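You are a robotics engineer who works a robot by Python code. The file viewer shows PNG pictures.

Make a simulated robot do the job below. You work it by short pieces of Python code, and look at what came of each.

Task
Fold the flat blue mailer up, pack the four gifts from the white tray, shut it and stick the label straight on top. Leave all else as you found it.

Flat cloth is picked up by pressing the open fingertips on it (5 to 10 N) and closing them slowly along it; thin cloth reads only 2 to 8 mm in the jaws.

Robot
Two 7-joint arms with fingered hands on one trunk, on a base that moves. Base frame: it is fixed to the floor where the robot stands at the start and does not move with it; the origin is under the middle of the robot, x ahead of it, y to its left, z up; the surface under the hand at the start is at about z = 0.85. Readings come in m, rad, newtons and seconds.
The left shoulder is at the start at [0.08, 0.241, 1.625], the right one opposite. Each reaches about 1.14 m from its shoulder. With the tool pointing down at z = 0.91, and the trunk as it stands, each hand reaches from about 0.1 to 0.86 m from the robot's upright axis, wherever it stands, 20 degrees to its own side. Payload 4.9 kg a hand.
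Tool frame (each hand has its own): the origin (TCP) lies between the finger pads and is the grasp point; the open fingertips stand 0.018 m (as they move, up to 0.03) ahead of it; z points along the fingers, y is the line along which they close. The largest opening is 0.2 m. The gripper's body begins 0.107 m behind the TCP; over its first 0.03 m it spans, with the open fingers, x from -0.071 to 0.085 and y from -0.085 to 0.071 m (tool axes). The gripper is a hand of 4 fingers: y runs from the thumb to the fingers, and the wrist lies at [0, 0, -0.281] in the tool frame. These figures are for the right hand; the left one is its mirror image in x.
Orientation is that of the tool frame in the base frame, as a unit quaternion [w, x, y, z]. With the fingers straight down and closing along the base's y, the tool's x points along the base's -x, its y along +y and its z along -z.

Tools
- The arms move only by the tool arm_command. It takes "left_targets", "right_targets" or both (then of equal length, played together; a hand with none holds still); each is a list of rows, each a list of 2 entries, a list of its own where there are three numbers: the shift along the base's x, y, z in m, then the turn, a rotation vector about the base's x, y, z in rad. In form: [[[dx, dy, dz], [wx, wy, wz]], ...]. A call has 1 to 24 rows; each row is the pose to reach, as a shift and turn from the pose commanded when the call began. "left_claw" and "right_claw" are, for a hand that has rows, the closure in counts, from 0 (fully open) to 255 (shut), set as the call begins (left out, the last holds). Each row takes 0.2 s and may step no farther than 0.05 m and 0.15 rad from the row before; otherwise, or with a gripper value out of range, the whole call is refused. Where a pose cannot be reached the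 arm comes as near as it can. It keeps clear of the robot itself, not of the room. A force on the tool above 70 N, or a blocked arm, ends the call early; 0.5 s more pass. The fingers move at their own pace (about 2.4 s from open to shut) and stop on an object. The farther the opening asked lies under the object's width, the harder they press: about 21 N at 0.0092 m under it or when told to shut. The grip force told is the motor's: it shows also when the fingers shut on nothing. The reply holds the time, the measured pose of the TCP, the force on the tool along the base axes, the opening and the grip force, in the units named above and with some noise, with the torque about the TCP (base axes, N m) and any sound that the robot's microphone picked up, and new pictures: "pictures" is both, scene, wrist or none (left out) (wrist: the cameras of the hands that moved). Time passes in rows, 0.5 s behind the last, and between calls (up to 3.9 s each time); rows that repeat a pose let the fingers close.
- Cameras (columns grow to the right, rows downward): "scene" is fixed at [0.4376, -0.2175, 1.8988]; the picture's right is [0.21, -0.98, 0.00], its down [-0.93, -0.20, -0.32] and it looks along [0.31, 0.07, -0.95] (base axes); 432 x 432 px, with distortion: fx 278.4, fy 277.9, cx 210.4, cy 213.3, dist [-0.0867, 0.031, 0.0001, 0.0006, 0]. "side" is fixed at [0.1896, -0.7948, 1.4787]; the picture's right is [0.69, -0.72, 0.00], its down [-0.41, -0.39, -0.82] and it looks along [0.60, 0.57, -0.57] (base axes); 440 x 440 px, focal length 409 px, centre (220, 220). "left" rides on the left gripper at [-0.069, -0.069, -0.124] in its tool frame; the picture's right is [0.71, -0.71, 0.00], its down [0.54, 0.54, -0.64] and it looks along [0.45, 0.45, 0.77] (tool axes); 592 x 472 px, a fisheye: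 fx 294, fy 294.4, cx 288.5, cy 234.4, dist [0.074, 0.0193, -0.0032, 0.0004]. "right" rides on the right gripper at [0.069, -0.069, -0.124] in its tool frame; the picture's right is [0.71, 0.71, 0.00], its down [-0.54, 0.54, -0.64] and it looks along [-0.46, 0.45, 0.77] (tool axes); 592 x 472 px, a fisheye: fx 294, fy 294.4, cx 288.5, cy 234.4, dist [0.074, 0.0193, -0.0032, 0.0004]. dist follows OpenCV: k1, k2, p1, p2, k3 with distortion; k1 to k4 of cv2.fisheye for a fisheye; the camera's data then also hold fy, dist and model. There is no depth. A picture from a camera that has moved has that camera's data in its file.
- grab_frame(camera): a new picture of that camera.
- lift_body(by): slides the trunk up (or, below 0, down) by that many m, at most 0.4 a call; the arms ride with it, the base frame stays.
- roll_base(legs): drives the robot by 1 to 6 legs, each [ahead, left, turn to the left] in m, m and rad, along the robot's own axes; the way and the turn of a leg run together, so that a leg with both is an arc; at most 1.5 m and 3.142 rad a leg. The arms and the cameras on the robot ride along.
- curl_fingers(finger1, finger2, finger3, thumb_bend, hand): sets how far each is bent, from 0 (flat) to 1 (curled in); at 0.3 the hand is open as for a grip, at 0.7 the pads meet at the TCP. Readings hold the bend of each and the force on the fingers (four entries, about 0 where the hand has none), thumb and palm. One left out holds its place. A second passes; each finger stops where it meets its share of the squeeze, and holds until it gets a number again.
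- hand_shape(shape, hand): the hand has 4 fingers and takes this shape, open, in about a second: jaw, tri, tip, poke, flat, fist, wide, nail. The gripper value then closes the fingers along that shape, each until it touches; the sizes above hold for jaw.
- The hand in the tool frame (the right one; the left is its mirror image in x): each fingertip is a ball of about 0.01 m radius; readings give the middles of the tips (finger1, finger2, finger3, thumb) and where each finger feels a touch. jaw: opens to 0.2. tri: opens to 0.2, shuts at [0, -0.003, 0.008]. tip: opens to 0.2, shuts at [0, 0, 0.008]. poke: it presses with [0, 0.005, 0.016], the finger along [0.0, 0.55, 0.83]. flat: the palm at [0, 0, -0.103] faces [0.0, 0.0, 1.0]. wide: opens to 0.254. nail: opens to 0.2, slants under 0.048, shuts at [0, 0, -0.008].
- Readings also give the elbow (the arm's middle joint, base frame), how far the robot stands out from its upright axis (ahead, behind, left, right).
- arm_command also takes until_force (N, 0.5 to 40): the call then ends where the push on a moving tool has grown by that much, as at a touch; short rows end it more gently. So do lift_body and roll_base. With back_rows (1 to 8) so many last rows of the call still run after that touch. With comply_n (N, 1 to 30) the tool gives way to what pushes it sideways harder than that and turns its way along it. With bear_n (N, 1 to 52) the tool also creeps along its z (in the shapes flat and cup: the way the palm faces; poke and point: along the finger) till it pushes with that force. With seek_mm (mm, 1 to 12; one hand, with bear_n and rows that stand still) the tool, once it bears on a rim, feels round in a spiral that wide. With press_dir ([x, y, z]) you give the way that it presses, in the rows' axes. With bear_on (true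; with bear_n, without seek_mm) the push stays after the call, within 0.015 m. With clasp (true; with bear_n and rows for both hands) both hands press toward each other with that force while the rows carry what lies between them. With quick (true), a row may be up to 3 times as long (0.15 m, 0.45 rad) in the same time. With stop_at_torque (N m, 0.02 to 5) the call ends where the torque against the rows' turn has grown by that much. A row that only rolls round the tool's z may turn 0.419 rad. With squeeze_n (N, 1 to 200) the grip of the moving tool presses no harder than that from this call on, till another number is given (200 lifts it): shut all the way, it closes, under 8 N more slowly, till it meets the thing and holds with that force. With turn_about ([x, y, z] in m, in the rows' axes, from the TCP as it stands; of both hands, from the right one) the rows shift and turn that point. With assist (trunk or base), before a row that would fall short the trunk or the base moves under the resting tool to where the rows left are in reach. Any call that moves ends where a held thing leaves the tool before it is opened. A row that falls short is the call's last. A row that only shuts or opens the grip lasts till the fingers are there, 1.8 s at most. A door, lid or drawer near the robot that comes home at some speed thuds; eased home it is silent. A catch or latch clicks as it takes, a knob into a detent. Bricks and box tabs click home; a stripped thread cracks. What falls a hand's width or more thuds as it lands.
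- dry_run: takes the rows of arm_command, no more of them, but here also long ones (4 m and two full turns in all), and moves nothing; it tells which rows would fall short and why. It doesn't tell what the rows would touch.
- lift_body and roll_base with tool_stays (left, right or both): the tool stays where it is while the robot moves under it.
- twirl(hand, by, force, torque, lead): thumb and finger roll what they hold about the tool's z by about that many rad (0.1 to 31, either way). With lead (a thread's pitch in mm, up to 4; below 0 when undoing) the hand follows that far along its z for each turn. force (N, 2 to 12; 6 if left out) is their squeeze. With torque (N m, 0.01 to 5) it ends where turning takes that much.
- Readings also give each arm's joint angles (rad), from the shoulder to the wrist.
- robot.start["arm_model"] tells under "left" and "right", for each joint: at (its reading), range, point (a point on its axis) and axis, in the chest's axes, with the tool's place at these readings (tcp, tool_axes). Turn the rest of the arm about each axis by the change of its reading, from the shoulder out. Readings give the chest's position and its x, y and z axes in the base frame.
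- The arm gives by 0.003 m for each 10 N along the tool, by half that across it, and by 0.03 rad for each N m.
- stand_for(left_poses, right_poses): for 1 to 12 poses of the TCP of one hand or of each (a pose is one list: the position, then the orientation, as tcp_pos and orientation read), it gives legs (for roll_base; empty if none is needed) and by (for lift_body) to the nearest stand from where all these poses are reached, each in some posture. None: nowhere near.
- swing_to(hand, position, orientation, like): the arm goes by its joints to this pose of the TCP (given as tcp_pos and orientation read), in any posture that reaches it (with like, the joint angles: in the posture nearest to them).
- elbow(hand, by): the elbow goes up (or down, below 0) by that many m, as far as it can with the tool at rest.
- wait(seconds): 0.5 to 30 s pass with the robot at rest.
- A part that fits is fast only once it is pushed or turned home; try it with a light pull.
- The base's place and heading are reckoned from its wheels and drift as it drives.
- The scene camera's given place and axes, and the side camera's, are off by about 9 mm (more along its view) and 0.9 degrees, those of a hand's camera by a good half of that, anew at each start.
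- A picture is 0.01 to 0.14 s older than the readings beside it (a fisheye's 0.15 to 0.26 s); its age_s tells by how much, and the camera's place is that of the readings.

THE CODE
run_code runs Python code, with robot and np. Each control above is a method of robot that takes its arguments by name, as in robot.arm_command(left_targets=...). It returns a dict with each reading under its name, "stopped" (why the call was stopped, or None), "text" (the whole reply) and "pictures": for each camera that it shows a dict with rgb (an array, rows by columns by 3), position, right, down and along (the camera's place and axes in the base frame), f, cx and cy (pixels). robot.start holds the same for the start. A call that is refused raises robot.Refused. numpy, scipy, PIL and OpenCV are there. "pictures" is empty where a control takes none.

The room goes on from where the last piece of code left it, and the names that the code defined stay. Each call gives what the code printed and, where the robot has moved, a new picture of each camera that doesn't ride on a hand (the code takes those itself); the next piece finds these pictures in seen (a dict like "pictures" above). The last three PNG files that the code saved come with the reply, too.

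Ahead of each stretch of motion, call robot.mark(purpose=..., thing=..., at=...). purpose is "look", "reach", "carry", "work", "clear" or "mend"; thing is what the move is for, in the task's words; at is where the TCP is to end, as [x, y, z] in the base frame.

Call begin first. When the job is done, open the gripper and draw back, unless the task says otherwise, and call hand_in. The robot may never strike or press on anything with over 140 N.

Request:
begin()

```text
The code runs in /workdir/runs/start0.
t: 0.0
left_tcp_pos: [0.6675, 0.3544, 1.0771]
left_orientation: [-0.001, 0.0, 1.0, -0.001]
left_force: [-0.9, -0.1, 0.1]
left_moment: [0.01, 0.03, -0.03]
left_grip_width: 0.1998
left_gripper_force: 0.1
left_shape: jaw
left_bend: [0.3, 0.3, 0.3, 0.3]
left_finger forces: [0.0, 0.0, 0.1, 0.0, 0.0, 0.0]
left_fingertips: [[-0.1101, 0.0002, 0.008], [0.0002, 0.1097, 0.0083], [0.1094, 0.0003, 0.008], [-0.0003, -0.1099, 0.008]]
left_joint angles: [0.147, 0.374, 0.059, 1.634, -0.023, -2.002, 1.358]
left_elbow: [0.2785, 0.2744, 1.2253]
right_tcp_pos: [0.7215, -0.2617, 1.0651]
right_orientation: [0.0, 0.001, 1.0, -0.001]
right_force: [-0.7, 0.6, 0.2]
right_moment: [0.0, -0.02, -0.02]
right_grip_width: 0.1998
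right_gripper_force: 0.0
right_shape: jaw
right_bend: [0.3, 0.3, 0.3, 0.3]
right_finger forces: [0.0, 0.0, 0.1, 0.1, 0.1, 0.0]
right_fingertips: [[0.109, 0.0005, 0.0081], [0.0008, 0.1088, 0.0076], [-0.1091, 0.0003, 0.0073], [0.0001, -0.1095, 0.0077]]
right_joint angles: [0.473, 0.532, -0.653, 1.471, 0.33, -1.888, -1.354]
right_elbow: [0.3166, -0.3349, 1.2569]
trunk travel left (down, up): [-0.643, 0.197]
robot x, y, heading: [0.0021, 0.0003, 0.0]
stands out: [0.842, 0.3, 0.476, 0.409]
chest position: [0.0074, -0.0003, 1.6245]
chest axes: [[1.0, 0.0, -0.0045], [0.0, 1.0, 0.0], [0.0045, 0.0, 1.0]]
at 0 s; pictures: scene, side
```

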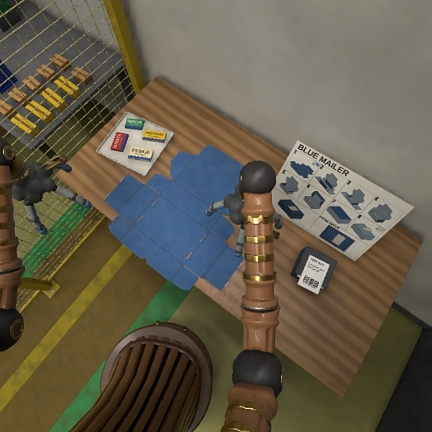

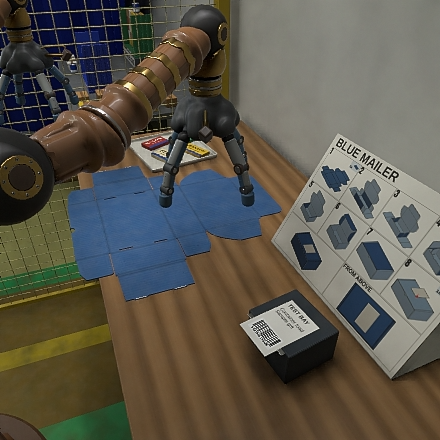

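```python
import cv2, os, json
from PIL import Image
print(robot.start.keys())
print({k:v for k,v in robot.start.items() if k not in ('pictures','text')})
P={}
for c in ['scene','side','left','right']:
    r=robot.grab_frame(camera=c)
    p=r['pictures'][c]; P[c]=p
    print(c,{k:v for k,v in p.items() if k!='rgb'})
def save(name,img,scale=1):
    im=Image.fromarray(img)
    if scale!=1: im=im.resize((int(im.width*scale),int(im.height*scale)),Image.LANCZOS)
    im.save(name)
save('a_side.png',P['side']['rgb'],3)
save('a_left.png',P['left']['rgb'],2)
save('a_right.png',P['right']['rgb'],2)
print(os.getcwd())
```

```text
dict_keys(['stopped', 'text', 't', 'left_tcp_pos', 'left_orientation', 'left_force', 'left_moment', 'left_grip_width', 'left_gripper_force', 'left_shape', 'left_bend', 'left_finger forces', 'left_fingertips', 'left_joint angles', 'left_elbow', 'right_tcp_pos', 'right_orientation', 'right_force', 'right_moment', 'right_grip_width', 'right_gripper_force', 'right_shape', 'right_bend', 'right_finger forces', 'right_fingertips', 'right_joint angles', 'right_elbow', 'trunk travel left (down, up)', 'robot x, y, heading', 'stands out', 'chest position', 'chest axes', 'pictures', 'arm_model'])
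{'stopped': None, 't': 0.0, 'left_tcp_pos': [0.6675, 0.3544, 1.0771], 'left_orientation': [-0.001, 0.0, 1.0, -0.001], 'left_force': [-0.9, -0.1, 0.1], 'left_moment': [0.01, 0.03, -0.03], 'left_grip_width': 0.1998, 'left_gripper_force': 0.1, 'left_shape': 'jaw', 'left_bend': [0.3, 0.3, 0.3, 0.3], 'left_finger forces': [0.0, 0.0, 0.1, 0.0, 0.0, 0.0], 'left_fingertips': [[-0.1101, 0.0002, 0.008], [0.0002, 0.1097, 0.0083], [0.1094, 0.0003, 0.008], [-0.0003, -0.1099, 0.008]], 'left_joint angles': [0.147, 0.374, 0.059, 1.634, -0.023, -2.002, 1.358], 'left_elbow': [0.2785, 0.2744, 1.2253], 'right_tcp_pos': [0.7215, -0.2617, 1.0651], 'right_orientation': [0.0, 0.001, 1.0, -0.001], 'right_force': [-0.7, 0.6, 0.2], 'right_moment': [0.0, -0.02, -0.02], 'right_grip_width': 0.1998, 'right_gripper_force': 0.0, 'right_shape': 'jaw', 'right_bend': [0.3, 0.3, 0.3, 0.3], 'right_finger forces': [0.0, 0.0, 0.1, 0.1, 0.1, 0.0], 'right_fingertips': [[0.109, 0.0005, 0.0081], [0.0008, 0.1088, 0.0076], [-0.1091, 0.0003, 0.0073], [0.0001, -0.1095, 0.0077]], 'right_joint angles': [0.473, 0.532, -0.653, 1.471, 0.33, -1.888, -1.354], 'right_elbow': [0.3166, -0.3349, 1.2569], 'trunk travel left (down, up)': [-0.643, 0.197], 'robot x, y, heading': [0.0021, 0.0003, 0.0], 'stands out': [0.842, 0.3, 0.476, 0.409], 'chest position': [0.0074, -0.0003, 1.6245], 'chest axes': [[1.0, 0.0, -0.0045], [0.0, 1.0, 0.0], [0.0045, 0.0, 1.0]], 'arm_model': {'left': {'at': [0.14748, 0.37385, 0.05952, 1.6331, -0.02321, -2.00277, 1.35804], 'range': [[-1.8675, 1.8675], [-1.15192, 2.16421], [-2.56563, 2.56563], [0.03491, 2.56563], [-2.86234, 2.86234], [-2.00713, 2.00713], [-3.00197, 3.00197]], 'point': [[0.0722, 0.2409, 0.1108], [0.0727, 0.2409, 0.0005], [0.1217, 0.2481, -0.1242], [0.2737, 0.273, -0.3998], [0.408, 0.3011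, -0.381], [0.6562, 0.3549, -0.2615], [0.6568, 0.3549, -0.3315]], 'axis': [[-0.0045, 0.0, 1.0], [0.1469, -0.9891, 0.0007], [-0.3654, -0.0537, 0.9293], [0.2014, -0.9792, 0.0227], [-0.8843, -0.1917, -0.4257], [0.2111, -0.9775, 0.0017], [-0.0081, 0.0, 1.0]], 'slides': [False, False, False, False, False, False, False], 'tcp': [0.6584, 0.3549, -0.5422], 'tool_axes': [[-1.0, -0.0001, -0.0081], [-0.0001, 1.0, 0.0], [0.0081, 0.0, -1.0]]}, 'right': {'at': [0.47298, 0.53163, -0.65293, 1.47114, 0.32934, -1.88775, -1.35385], 'range': [[-1.8675, 1.8675], [-1.15192, 2.16421], [-2.56563, 2.56563], [0.03491, 2.56563], [-2.86234, 2.86234], [-2.00713, 2.00713], [-3.00197, 3.00197]], 'point': [[0.0722, -0.2409, 0.1108], [0.0727, -0.2409, 0.0005], [0.1337, -0.2719, -0.1149], [0.3128, -0.3347, -0.3673], [0.4502, -0.3182, -0.3622], [0.7099, -0.2607, -0.2727], [0.7105, -0.2607, -0.3427]], 'axis': [[0.0045, 0.0, -1.0], [-0.4556, -0.8902, -0.0021], [0.4551, -0.2309, -0.86], [0.1029, -0.9457, 0.3084], [0.9254, 0.2047, 0.319], [0.2153, -0.9765, 0.002], [0.008, -0.0003, -1.0]], 'slides': [False, False, False, False, False, False, False], 'tcp': [0.7122, -0.2608, -0.5534], 'tool_axes': [[-1.0, -0.0001, -0.008], [-0.0001, 1.0, -0.0003], [0.008, -0.0003, -1.0]]}}}
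scene {'position': array([ 0.4376, -0.2175,  1.8988]), 'right': array([ 0.2081, -0.9781,  0.    ]), 'down': array([-0.9261, -0.197 , -0.3218]), 'along': array([ 0.3148,  0.067 , -0.9468]), 'f': 278.4, 'cx': 210.4, 'cy': 213.3, 'fy': 277.9, 'dist': array([-0.0867,  0.031 ,  0.0001,  0.0006,  0.    ]), 'model': 'radial', 'age_s': 0.023}
side {'position': array([ 0.1896, -0.7948,  1.4787]), 'right': array([ 0.689 , -0.7247,  0.    ]), 'down': array([-0.4134, -0.393 , -0.8214]), 'along': array([ 0.5953,  0.566 , -0.5703]), 'f': 408.9, 'cx': 220.0, 'cy': 220.0, 'age_s': 0.029}
left {'position': array([0.7354, 0.2847, 1.2007]), 'right': array([-0.7065, -0.7077,  0.001 ]), 'down': array([-0.5414,  0.5413,  0.6433]), 'along': array([-0.4558,  0.4539, -0.7656]), 'f': 294.0, 'cx': 288.5, 'cy': 234.4, 'fy': 294.4, 'dist': array([ 0.074 ,  0.0193, -0.0032,  0.0004]), 'model': 'fisheye', 'age_s': 0.212}
right {'position': array([ 0.6538, -0.3321,  1.1891]), 'right': array([-7.066e-01,  7.077e-01,  1.000e-04]), 'down': array([0.5427, 0.5418, 0.6418]), 'along': array([ 0.4541,  0.4535, -0.7668]), 'f': 294.0, 'cx': 288.5, 'cy': 234.4, 'fy': 294.4, 'dist': array([ 0.074 ,  0.0193, -0.0032,  0.0004]), 'model': 'fisheye', 'age_s': 0.196}
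/workdir/runs/start0
at 0 s; pictures: a_side.png, a_left.png, a_right.png
```

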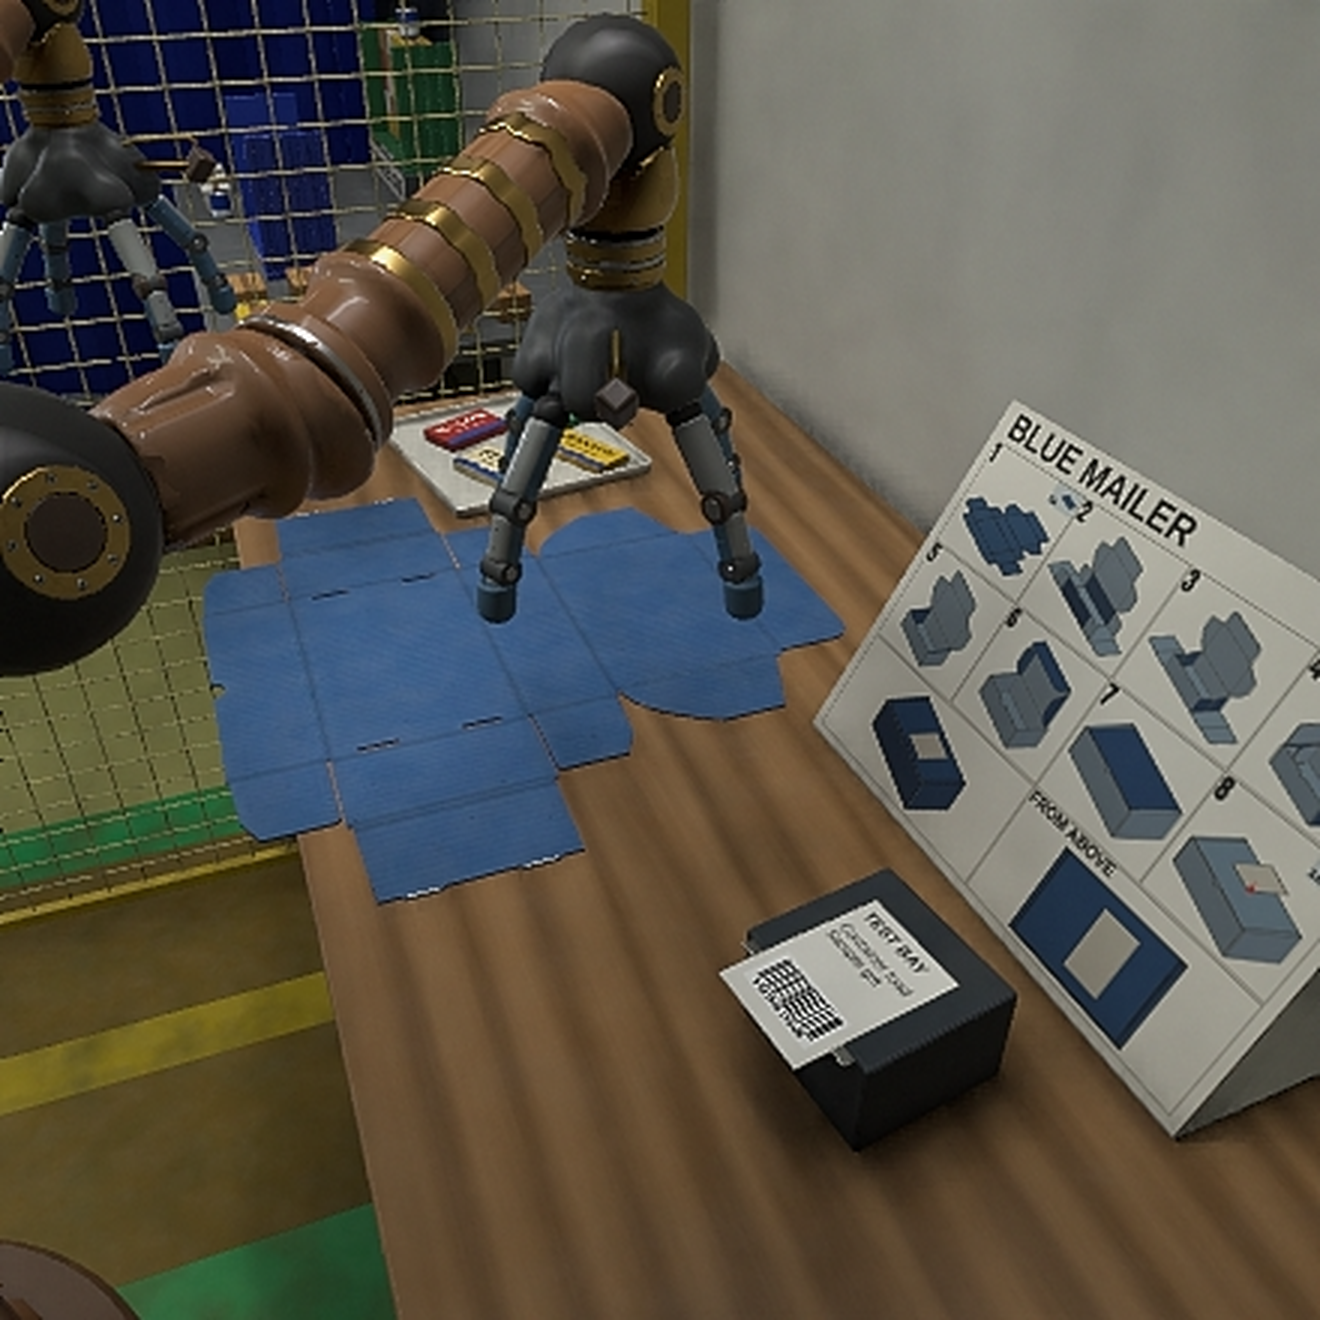

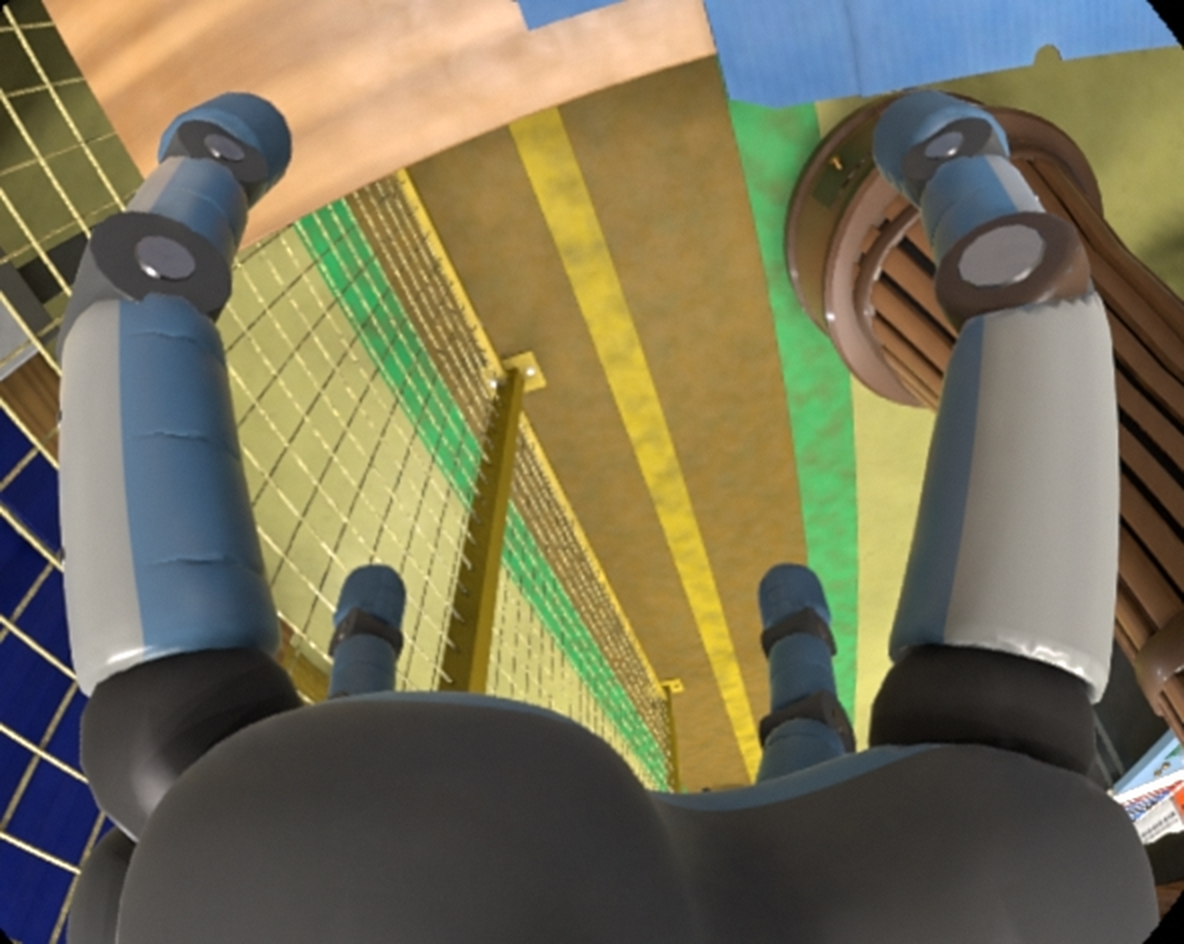

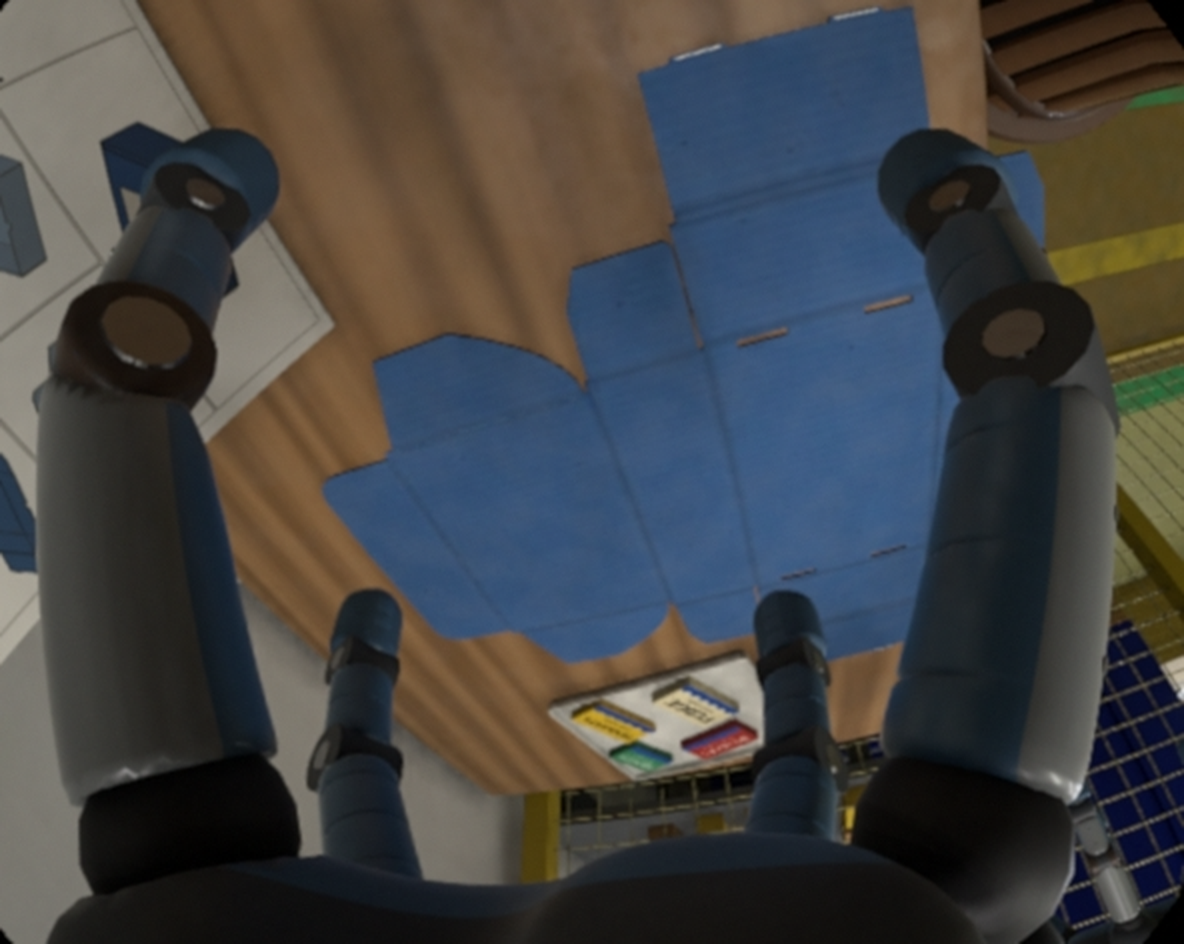

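```python
def avg(c,n=8):
    acc=None
    for i in range(n):
        p=robot.grab_frame(camera=c)['pictures'][c]
        a=p['rgb'].astype(np.float32)
        acc=a if acc is None else acc+a
    q=dict(p); q['rgb']=np.clip(acc/n,0,255).astype(np.uint8)
    return q
A0={c:avg(c,8) for c in ['scene','side','left','right']}
def crop(name,img,x0,y0,x1,y1,s):
    im=Image.fromarray(img[y0:y1,x0:x1]).resize((int((x1-x0)*s),int((y1-y0)*s)),Image.BICUBIC); im.save(name)
crop('b1.png',A0['scene']['rgb'],265,130,425,275,8)
crop('b2.png',A0['side']['rgb'],265,125,440,385,5)
crop('b3.png',A0['scene']['rgb'],55,70,300,310,5)
```

```text
at 0 s; pictures: b1.png, b2.png, b3.png
```

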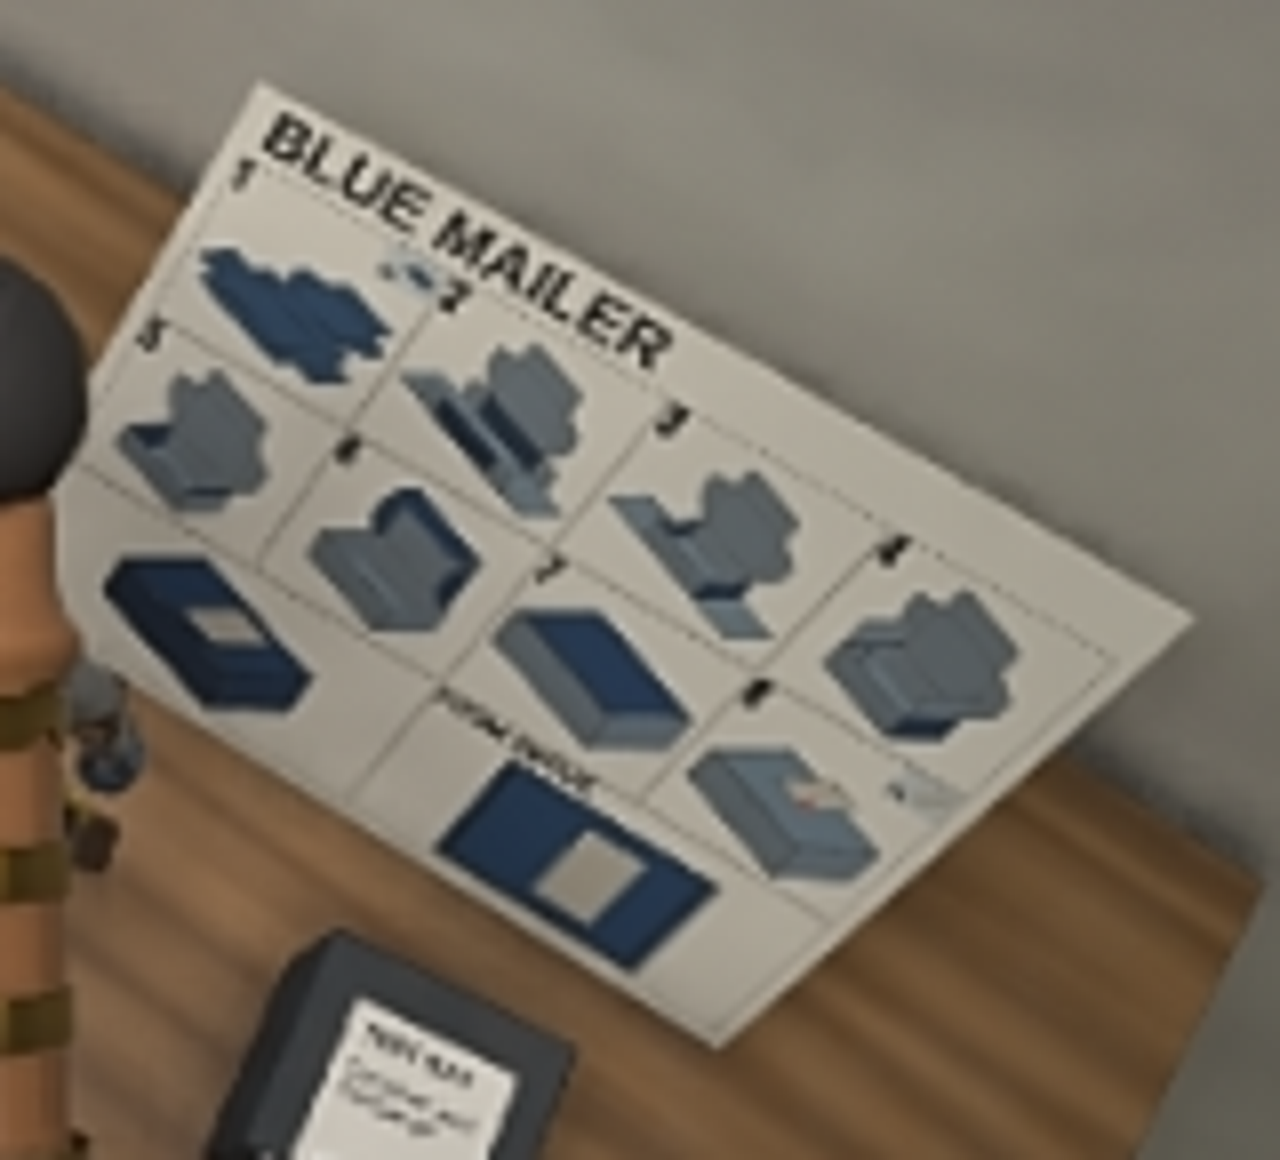

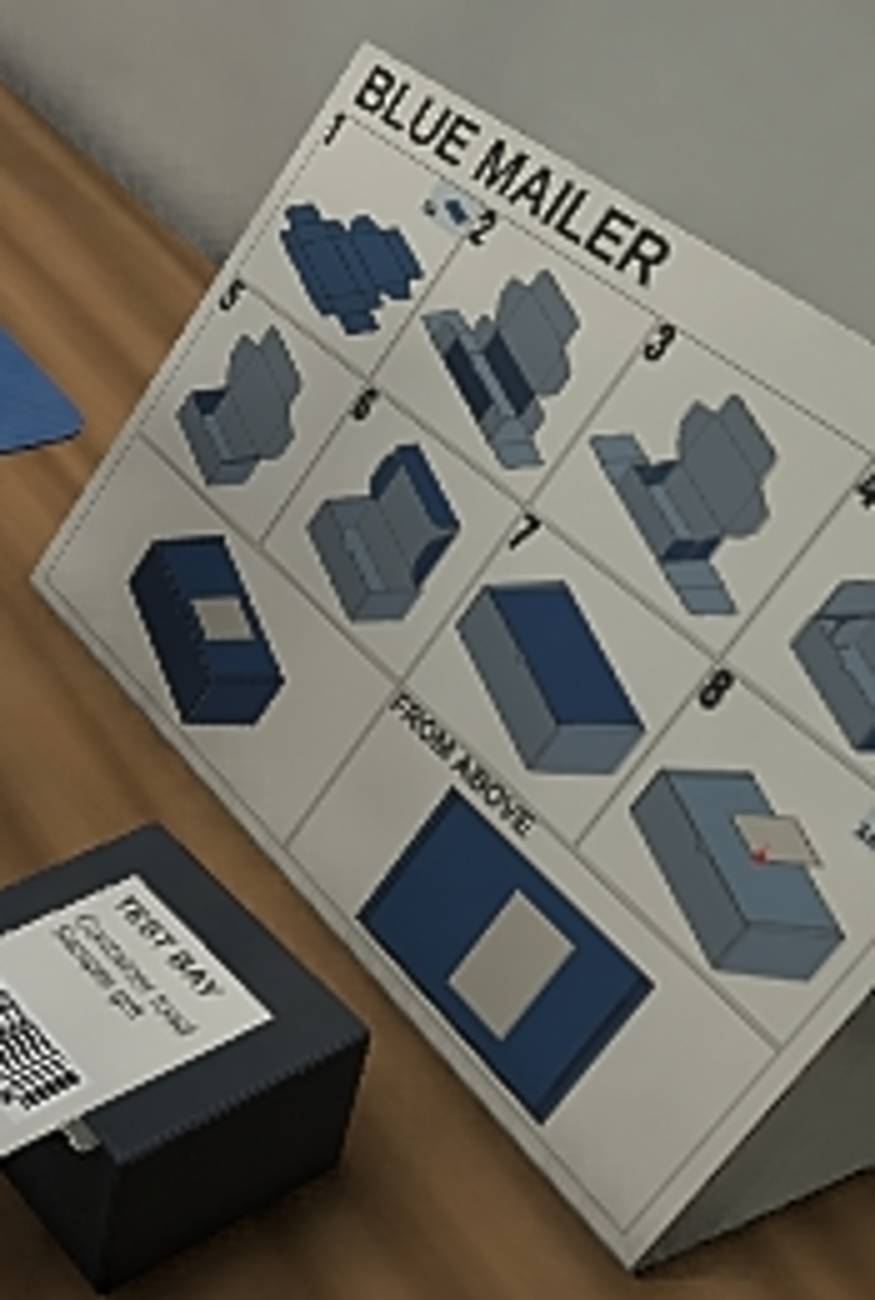

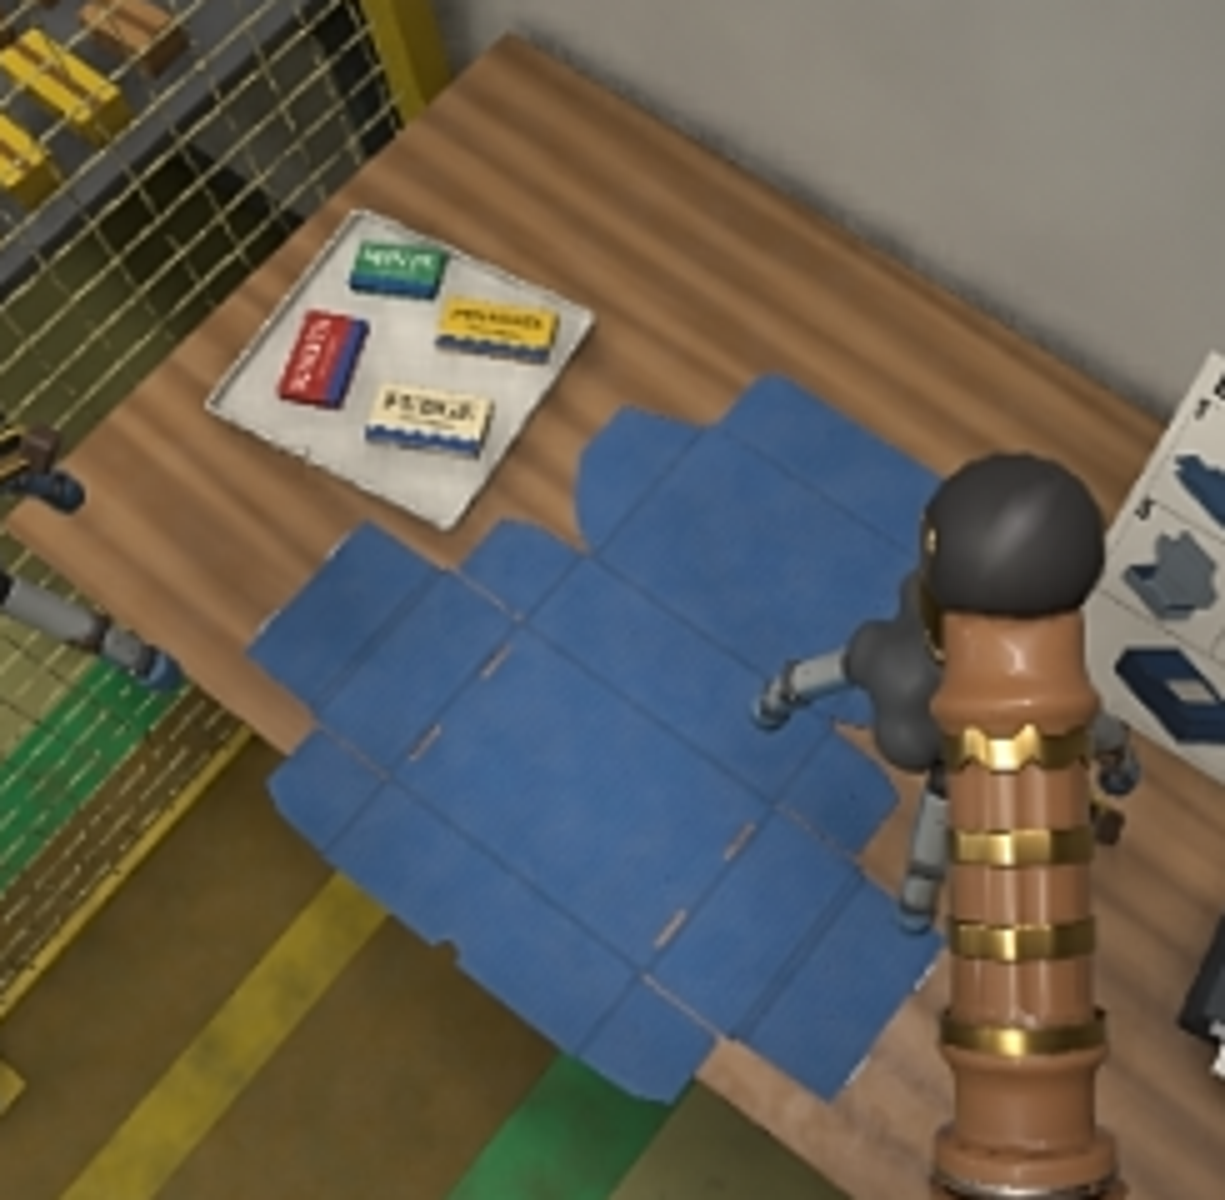

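```python
from scipy.spatial.transform import Rotation as Rot
def camR(p):
    R=np.array([p['right'],p['down'],p['along']],float)
    u,s,vt=np.linalg.svd(R); return u@vt
def proj(p,X):
    X=np.atleast_2d(np.asarray(X,float))
    c=(X-p['position'])@camR(p).T
    m=p.get('model'); fx=p['f']; fy=p.get('fy',fx)
    if m=='fisheye':
        k=p['dist']; r=np.hypot(c[:,0],c[:,1]); th=np.arctan2(r,c[:,2])
        td=th*(1+k[0]*th**2+k[1]*th**4+k[2]*th**6+k[3]*th**8)
        s=td/np.maximum(r,1e-9); x=c[:,0]*s; y=c[:,1]*s
    else:
        z=np.maximum(c[:,2],1e-6)
        x=c[:,0]/z; y=c[:,1]/z
        if m=='radial':
            k1,k2,p1,p2,k3=p['dist']; r2=x*x+y*y; d=1+k1*r2+k2*r2**2+k3*r2**3
            x,y=x*d+2*p1*x*y+p2*(r2+2*x*x), y*d+p1*(r2+2*y*y)+2*p2*x*y
    return np.stack([fx*x+p['cx'],fy*y+p['cy']],1)
def ray(p,uv):
    uv=np.atleast_2d(np.asarray(uv,float))
    m=p.get('model'); fx=p['f']; fy=p.get('fy',fx)
    x=(uv[:,0]-p['cx'])/fx; y=(uv[:,1]-p['cy'])/fy
    if m=='fisheye':
        k=p['dist']; td=np.hypot(x,y); th=td.copy()
        for i in range(30):
            f=th*(1+k[0]*th**2+k[1]*th**4+k[2]*th**6+k[3]*th**8)-td
            df=1+3*k[0]*th**2+5*k[1]*th**4+7*k[2]*th**6+9*k[3]*th**8
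            th-=f/df
        s=np.sin(th)/np.maximum(td,1e-9); d=np.stack([x*s,y*s,np.cos(th)],1)
    else:
        if m=='radial':
            k1,k2,p1,p2,k3=p['dist']; x0,y0=x.copy(),y.copy()
            for i in range(30):
                r2=x*x+y*y; dd=1+k1*r2+k2*r2**2+k3*r2**3
                x,y=(x0-2*p1*x*y-p2*(r2+2*x*x))/dd,(y0-p1*(r2+2*y*y)-2*p2*x*y)/dd
        d=np.stack([x,y,np.ones_like(x)],1)
    d=d@camR(p); return d/np.linalg.norm(d,axis=1,keepdims=True)
def onz(p,uv,z):
    d=ray(p,uv); t=(z-p['position'][2])/d[:,2]
    return p['position']+d*t[:,None]
def tri(obs):
    Aa=np.zeros((3,3)); b=np.zeros(3)
    for p,uv in obs:
        d=ray(p,uv)[0]; M=np.eye(3)-np.outer(d,d); Aa+=M; b+=M@p['position']
    X=np.linalg.solve(Aa,b)
    return X,[np.round(proj(p,X)[0]-uv,1) for p,uv in obs]
def ortho(p,O,ex,ey,xr,yr,z,res=0.0005,grid=0.05):
    # image up = +ex, image left = +ey
    xs=np.arange(xr[1],xr[0],-res); ys=np.arange(yr[1],yr[0],-res)
    XX,YY=np.meshgrid(xs,ys,indexing='ij')
    Pw=np.array([O[0],O[1],z])+XX.reshape(-1,1)*np.array(ex)+YY.reshape(-1,1)*np.array(ey)
    uv=proj(p,Pw).astype(np.float32)
    im=cv2.remap(p['rgb'],uv[:,0].reshape(XX.shape),uv[:,1].reshape(XX.shape),cv2.INTER_CUBIC)
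    im=np.ascontiguousarray(im)
    if grid:
        for gx in np.arange(np.ceil(xr[0]/grid)*grid,xr[1],grid):
            r=int(round((xr[1]-gx)/res))
            cv2.putText(im,'%.2f'%gx,(0,r+4),cv2.FONT_HERSHEY_SIMPLEX,0.45,(255,255,0),1)
            for gy in np.arange(np.ceil(yr[0]/grid)*grid,yr[1],grid):
                c=int(round((yr[1]-gy)/res))
                cv2.drawMarker(im,(c,r),(255,255,0),cv2.MARKER_CROSS,7,1)
        for gy in np.arange(np.ceil(yr[0]/grid)*grid,yr[1],grid):
            c=int(round((yr[1]-gy)/res)); cv2.putText(im,'%.2f'%gy,(c-18,12),cv2.FONT_HERSHEY_SIMPLEX,0.45,(255,255,0),1)
    return im
for c in ['scene','side','right']:
    save('o_%s.png'%c,ortho(A0[c],(0,0),(1,0,0),(0,1,0),(0.35,1.15),(-0.5,0.4),0.85,res=0.0007))
```

```text
at 0 s; pictures: o_scene.png, o_side.png, o_right.png
```

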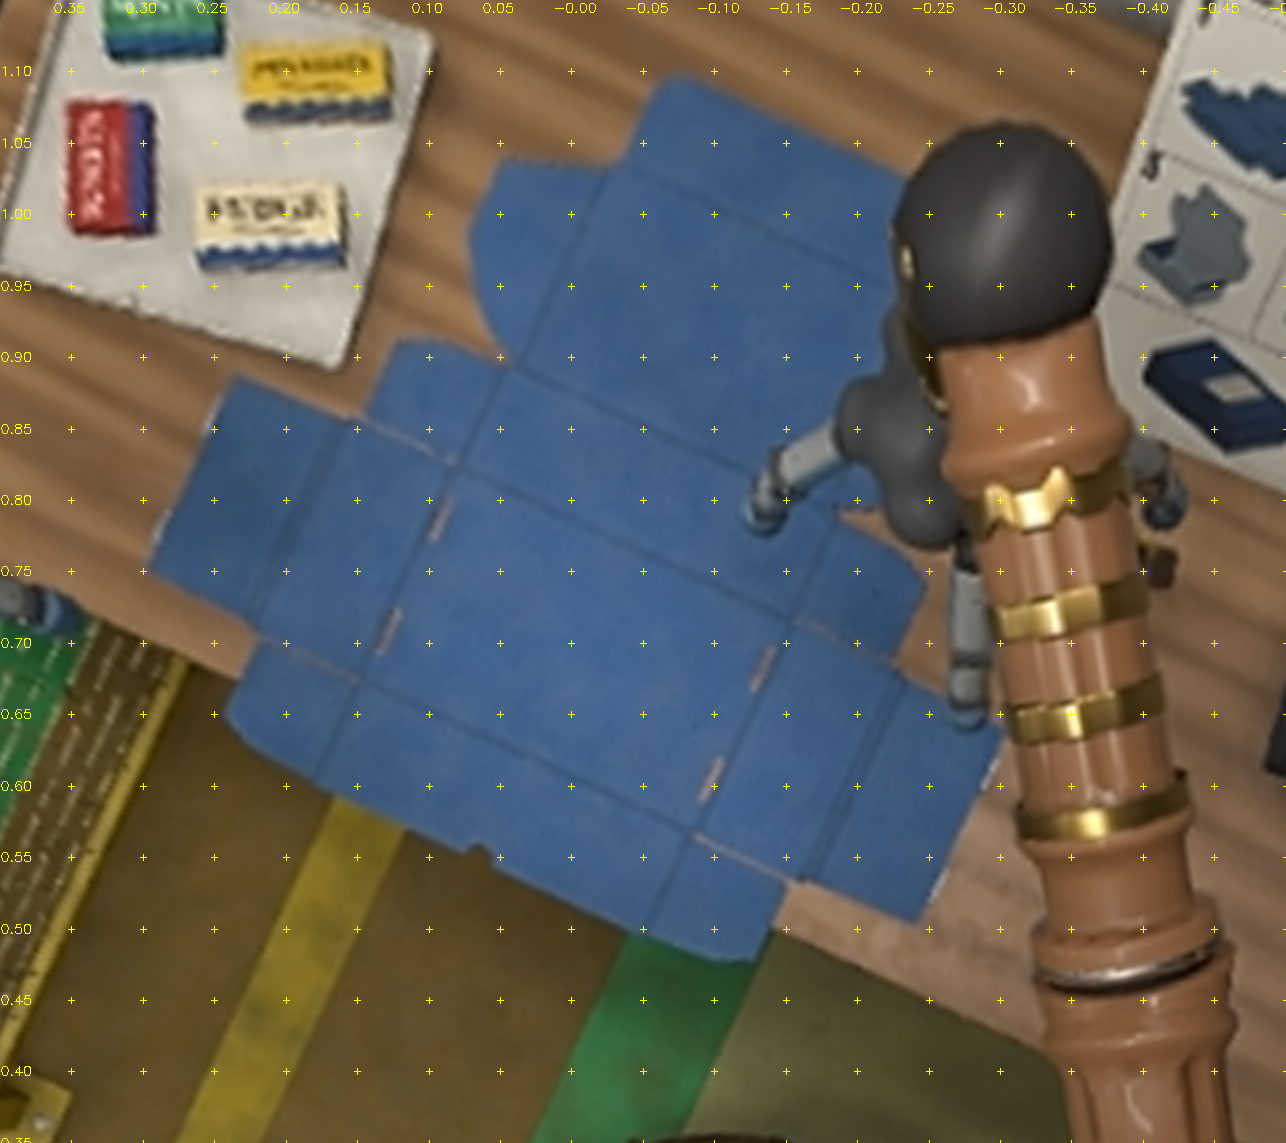

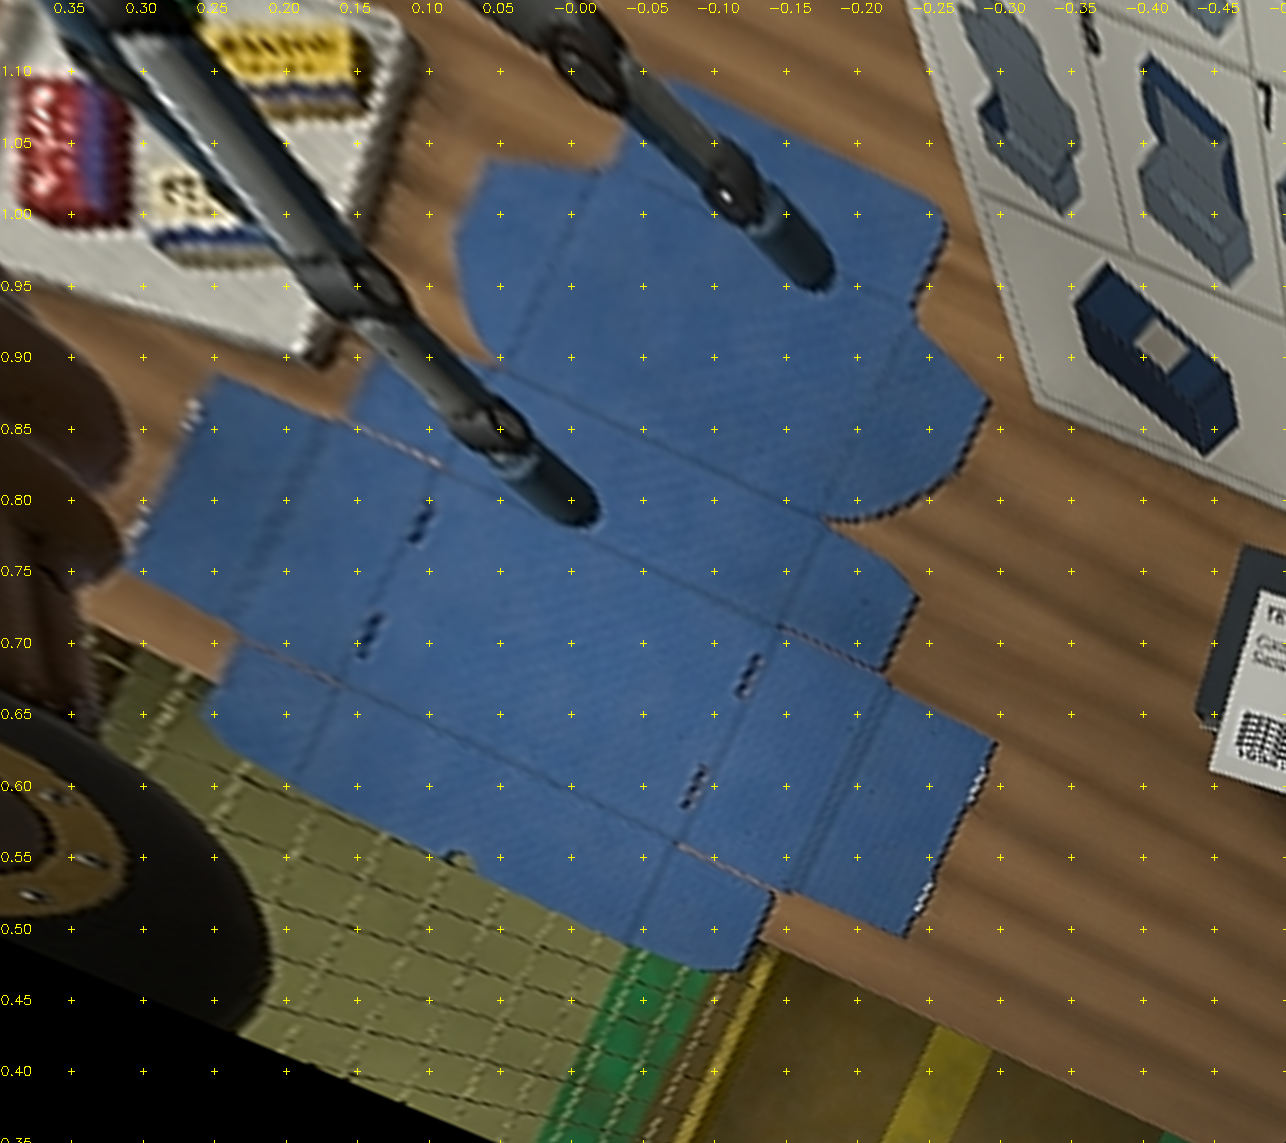

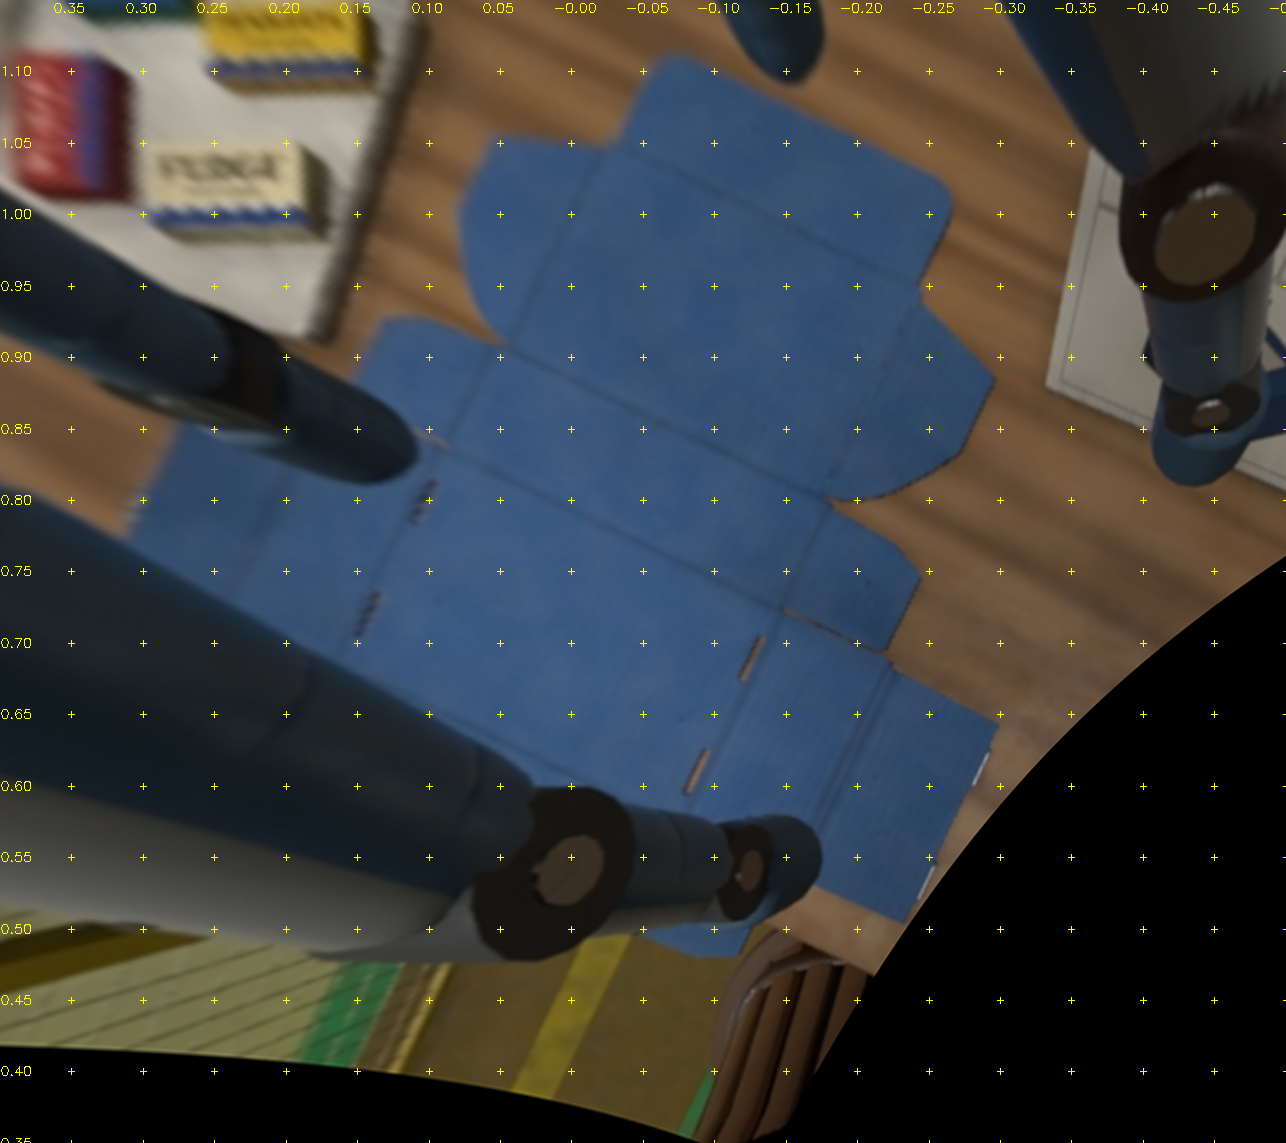

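```python
th=np.radians(-24.5)
EU=np.array([np.cos(th),np.sin(th),0]); EV=np.array([-np.sin(th),np.cos(th),0])
O=np.array([0.695,0.0,0.0])
for c in ['scene','side','right']:
    save('o_%s.png'%c,ortho(A0[c],O,EU,EV,(-0.22,0.45),(-0.34,0.34),0.853,res=0.0005))
```

```text
at 0 s; pictures: o_scene.png, o_side.png, o_right.png
```

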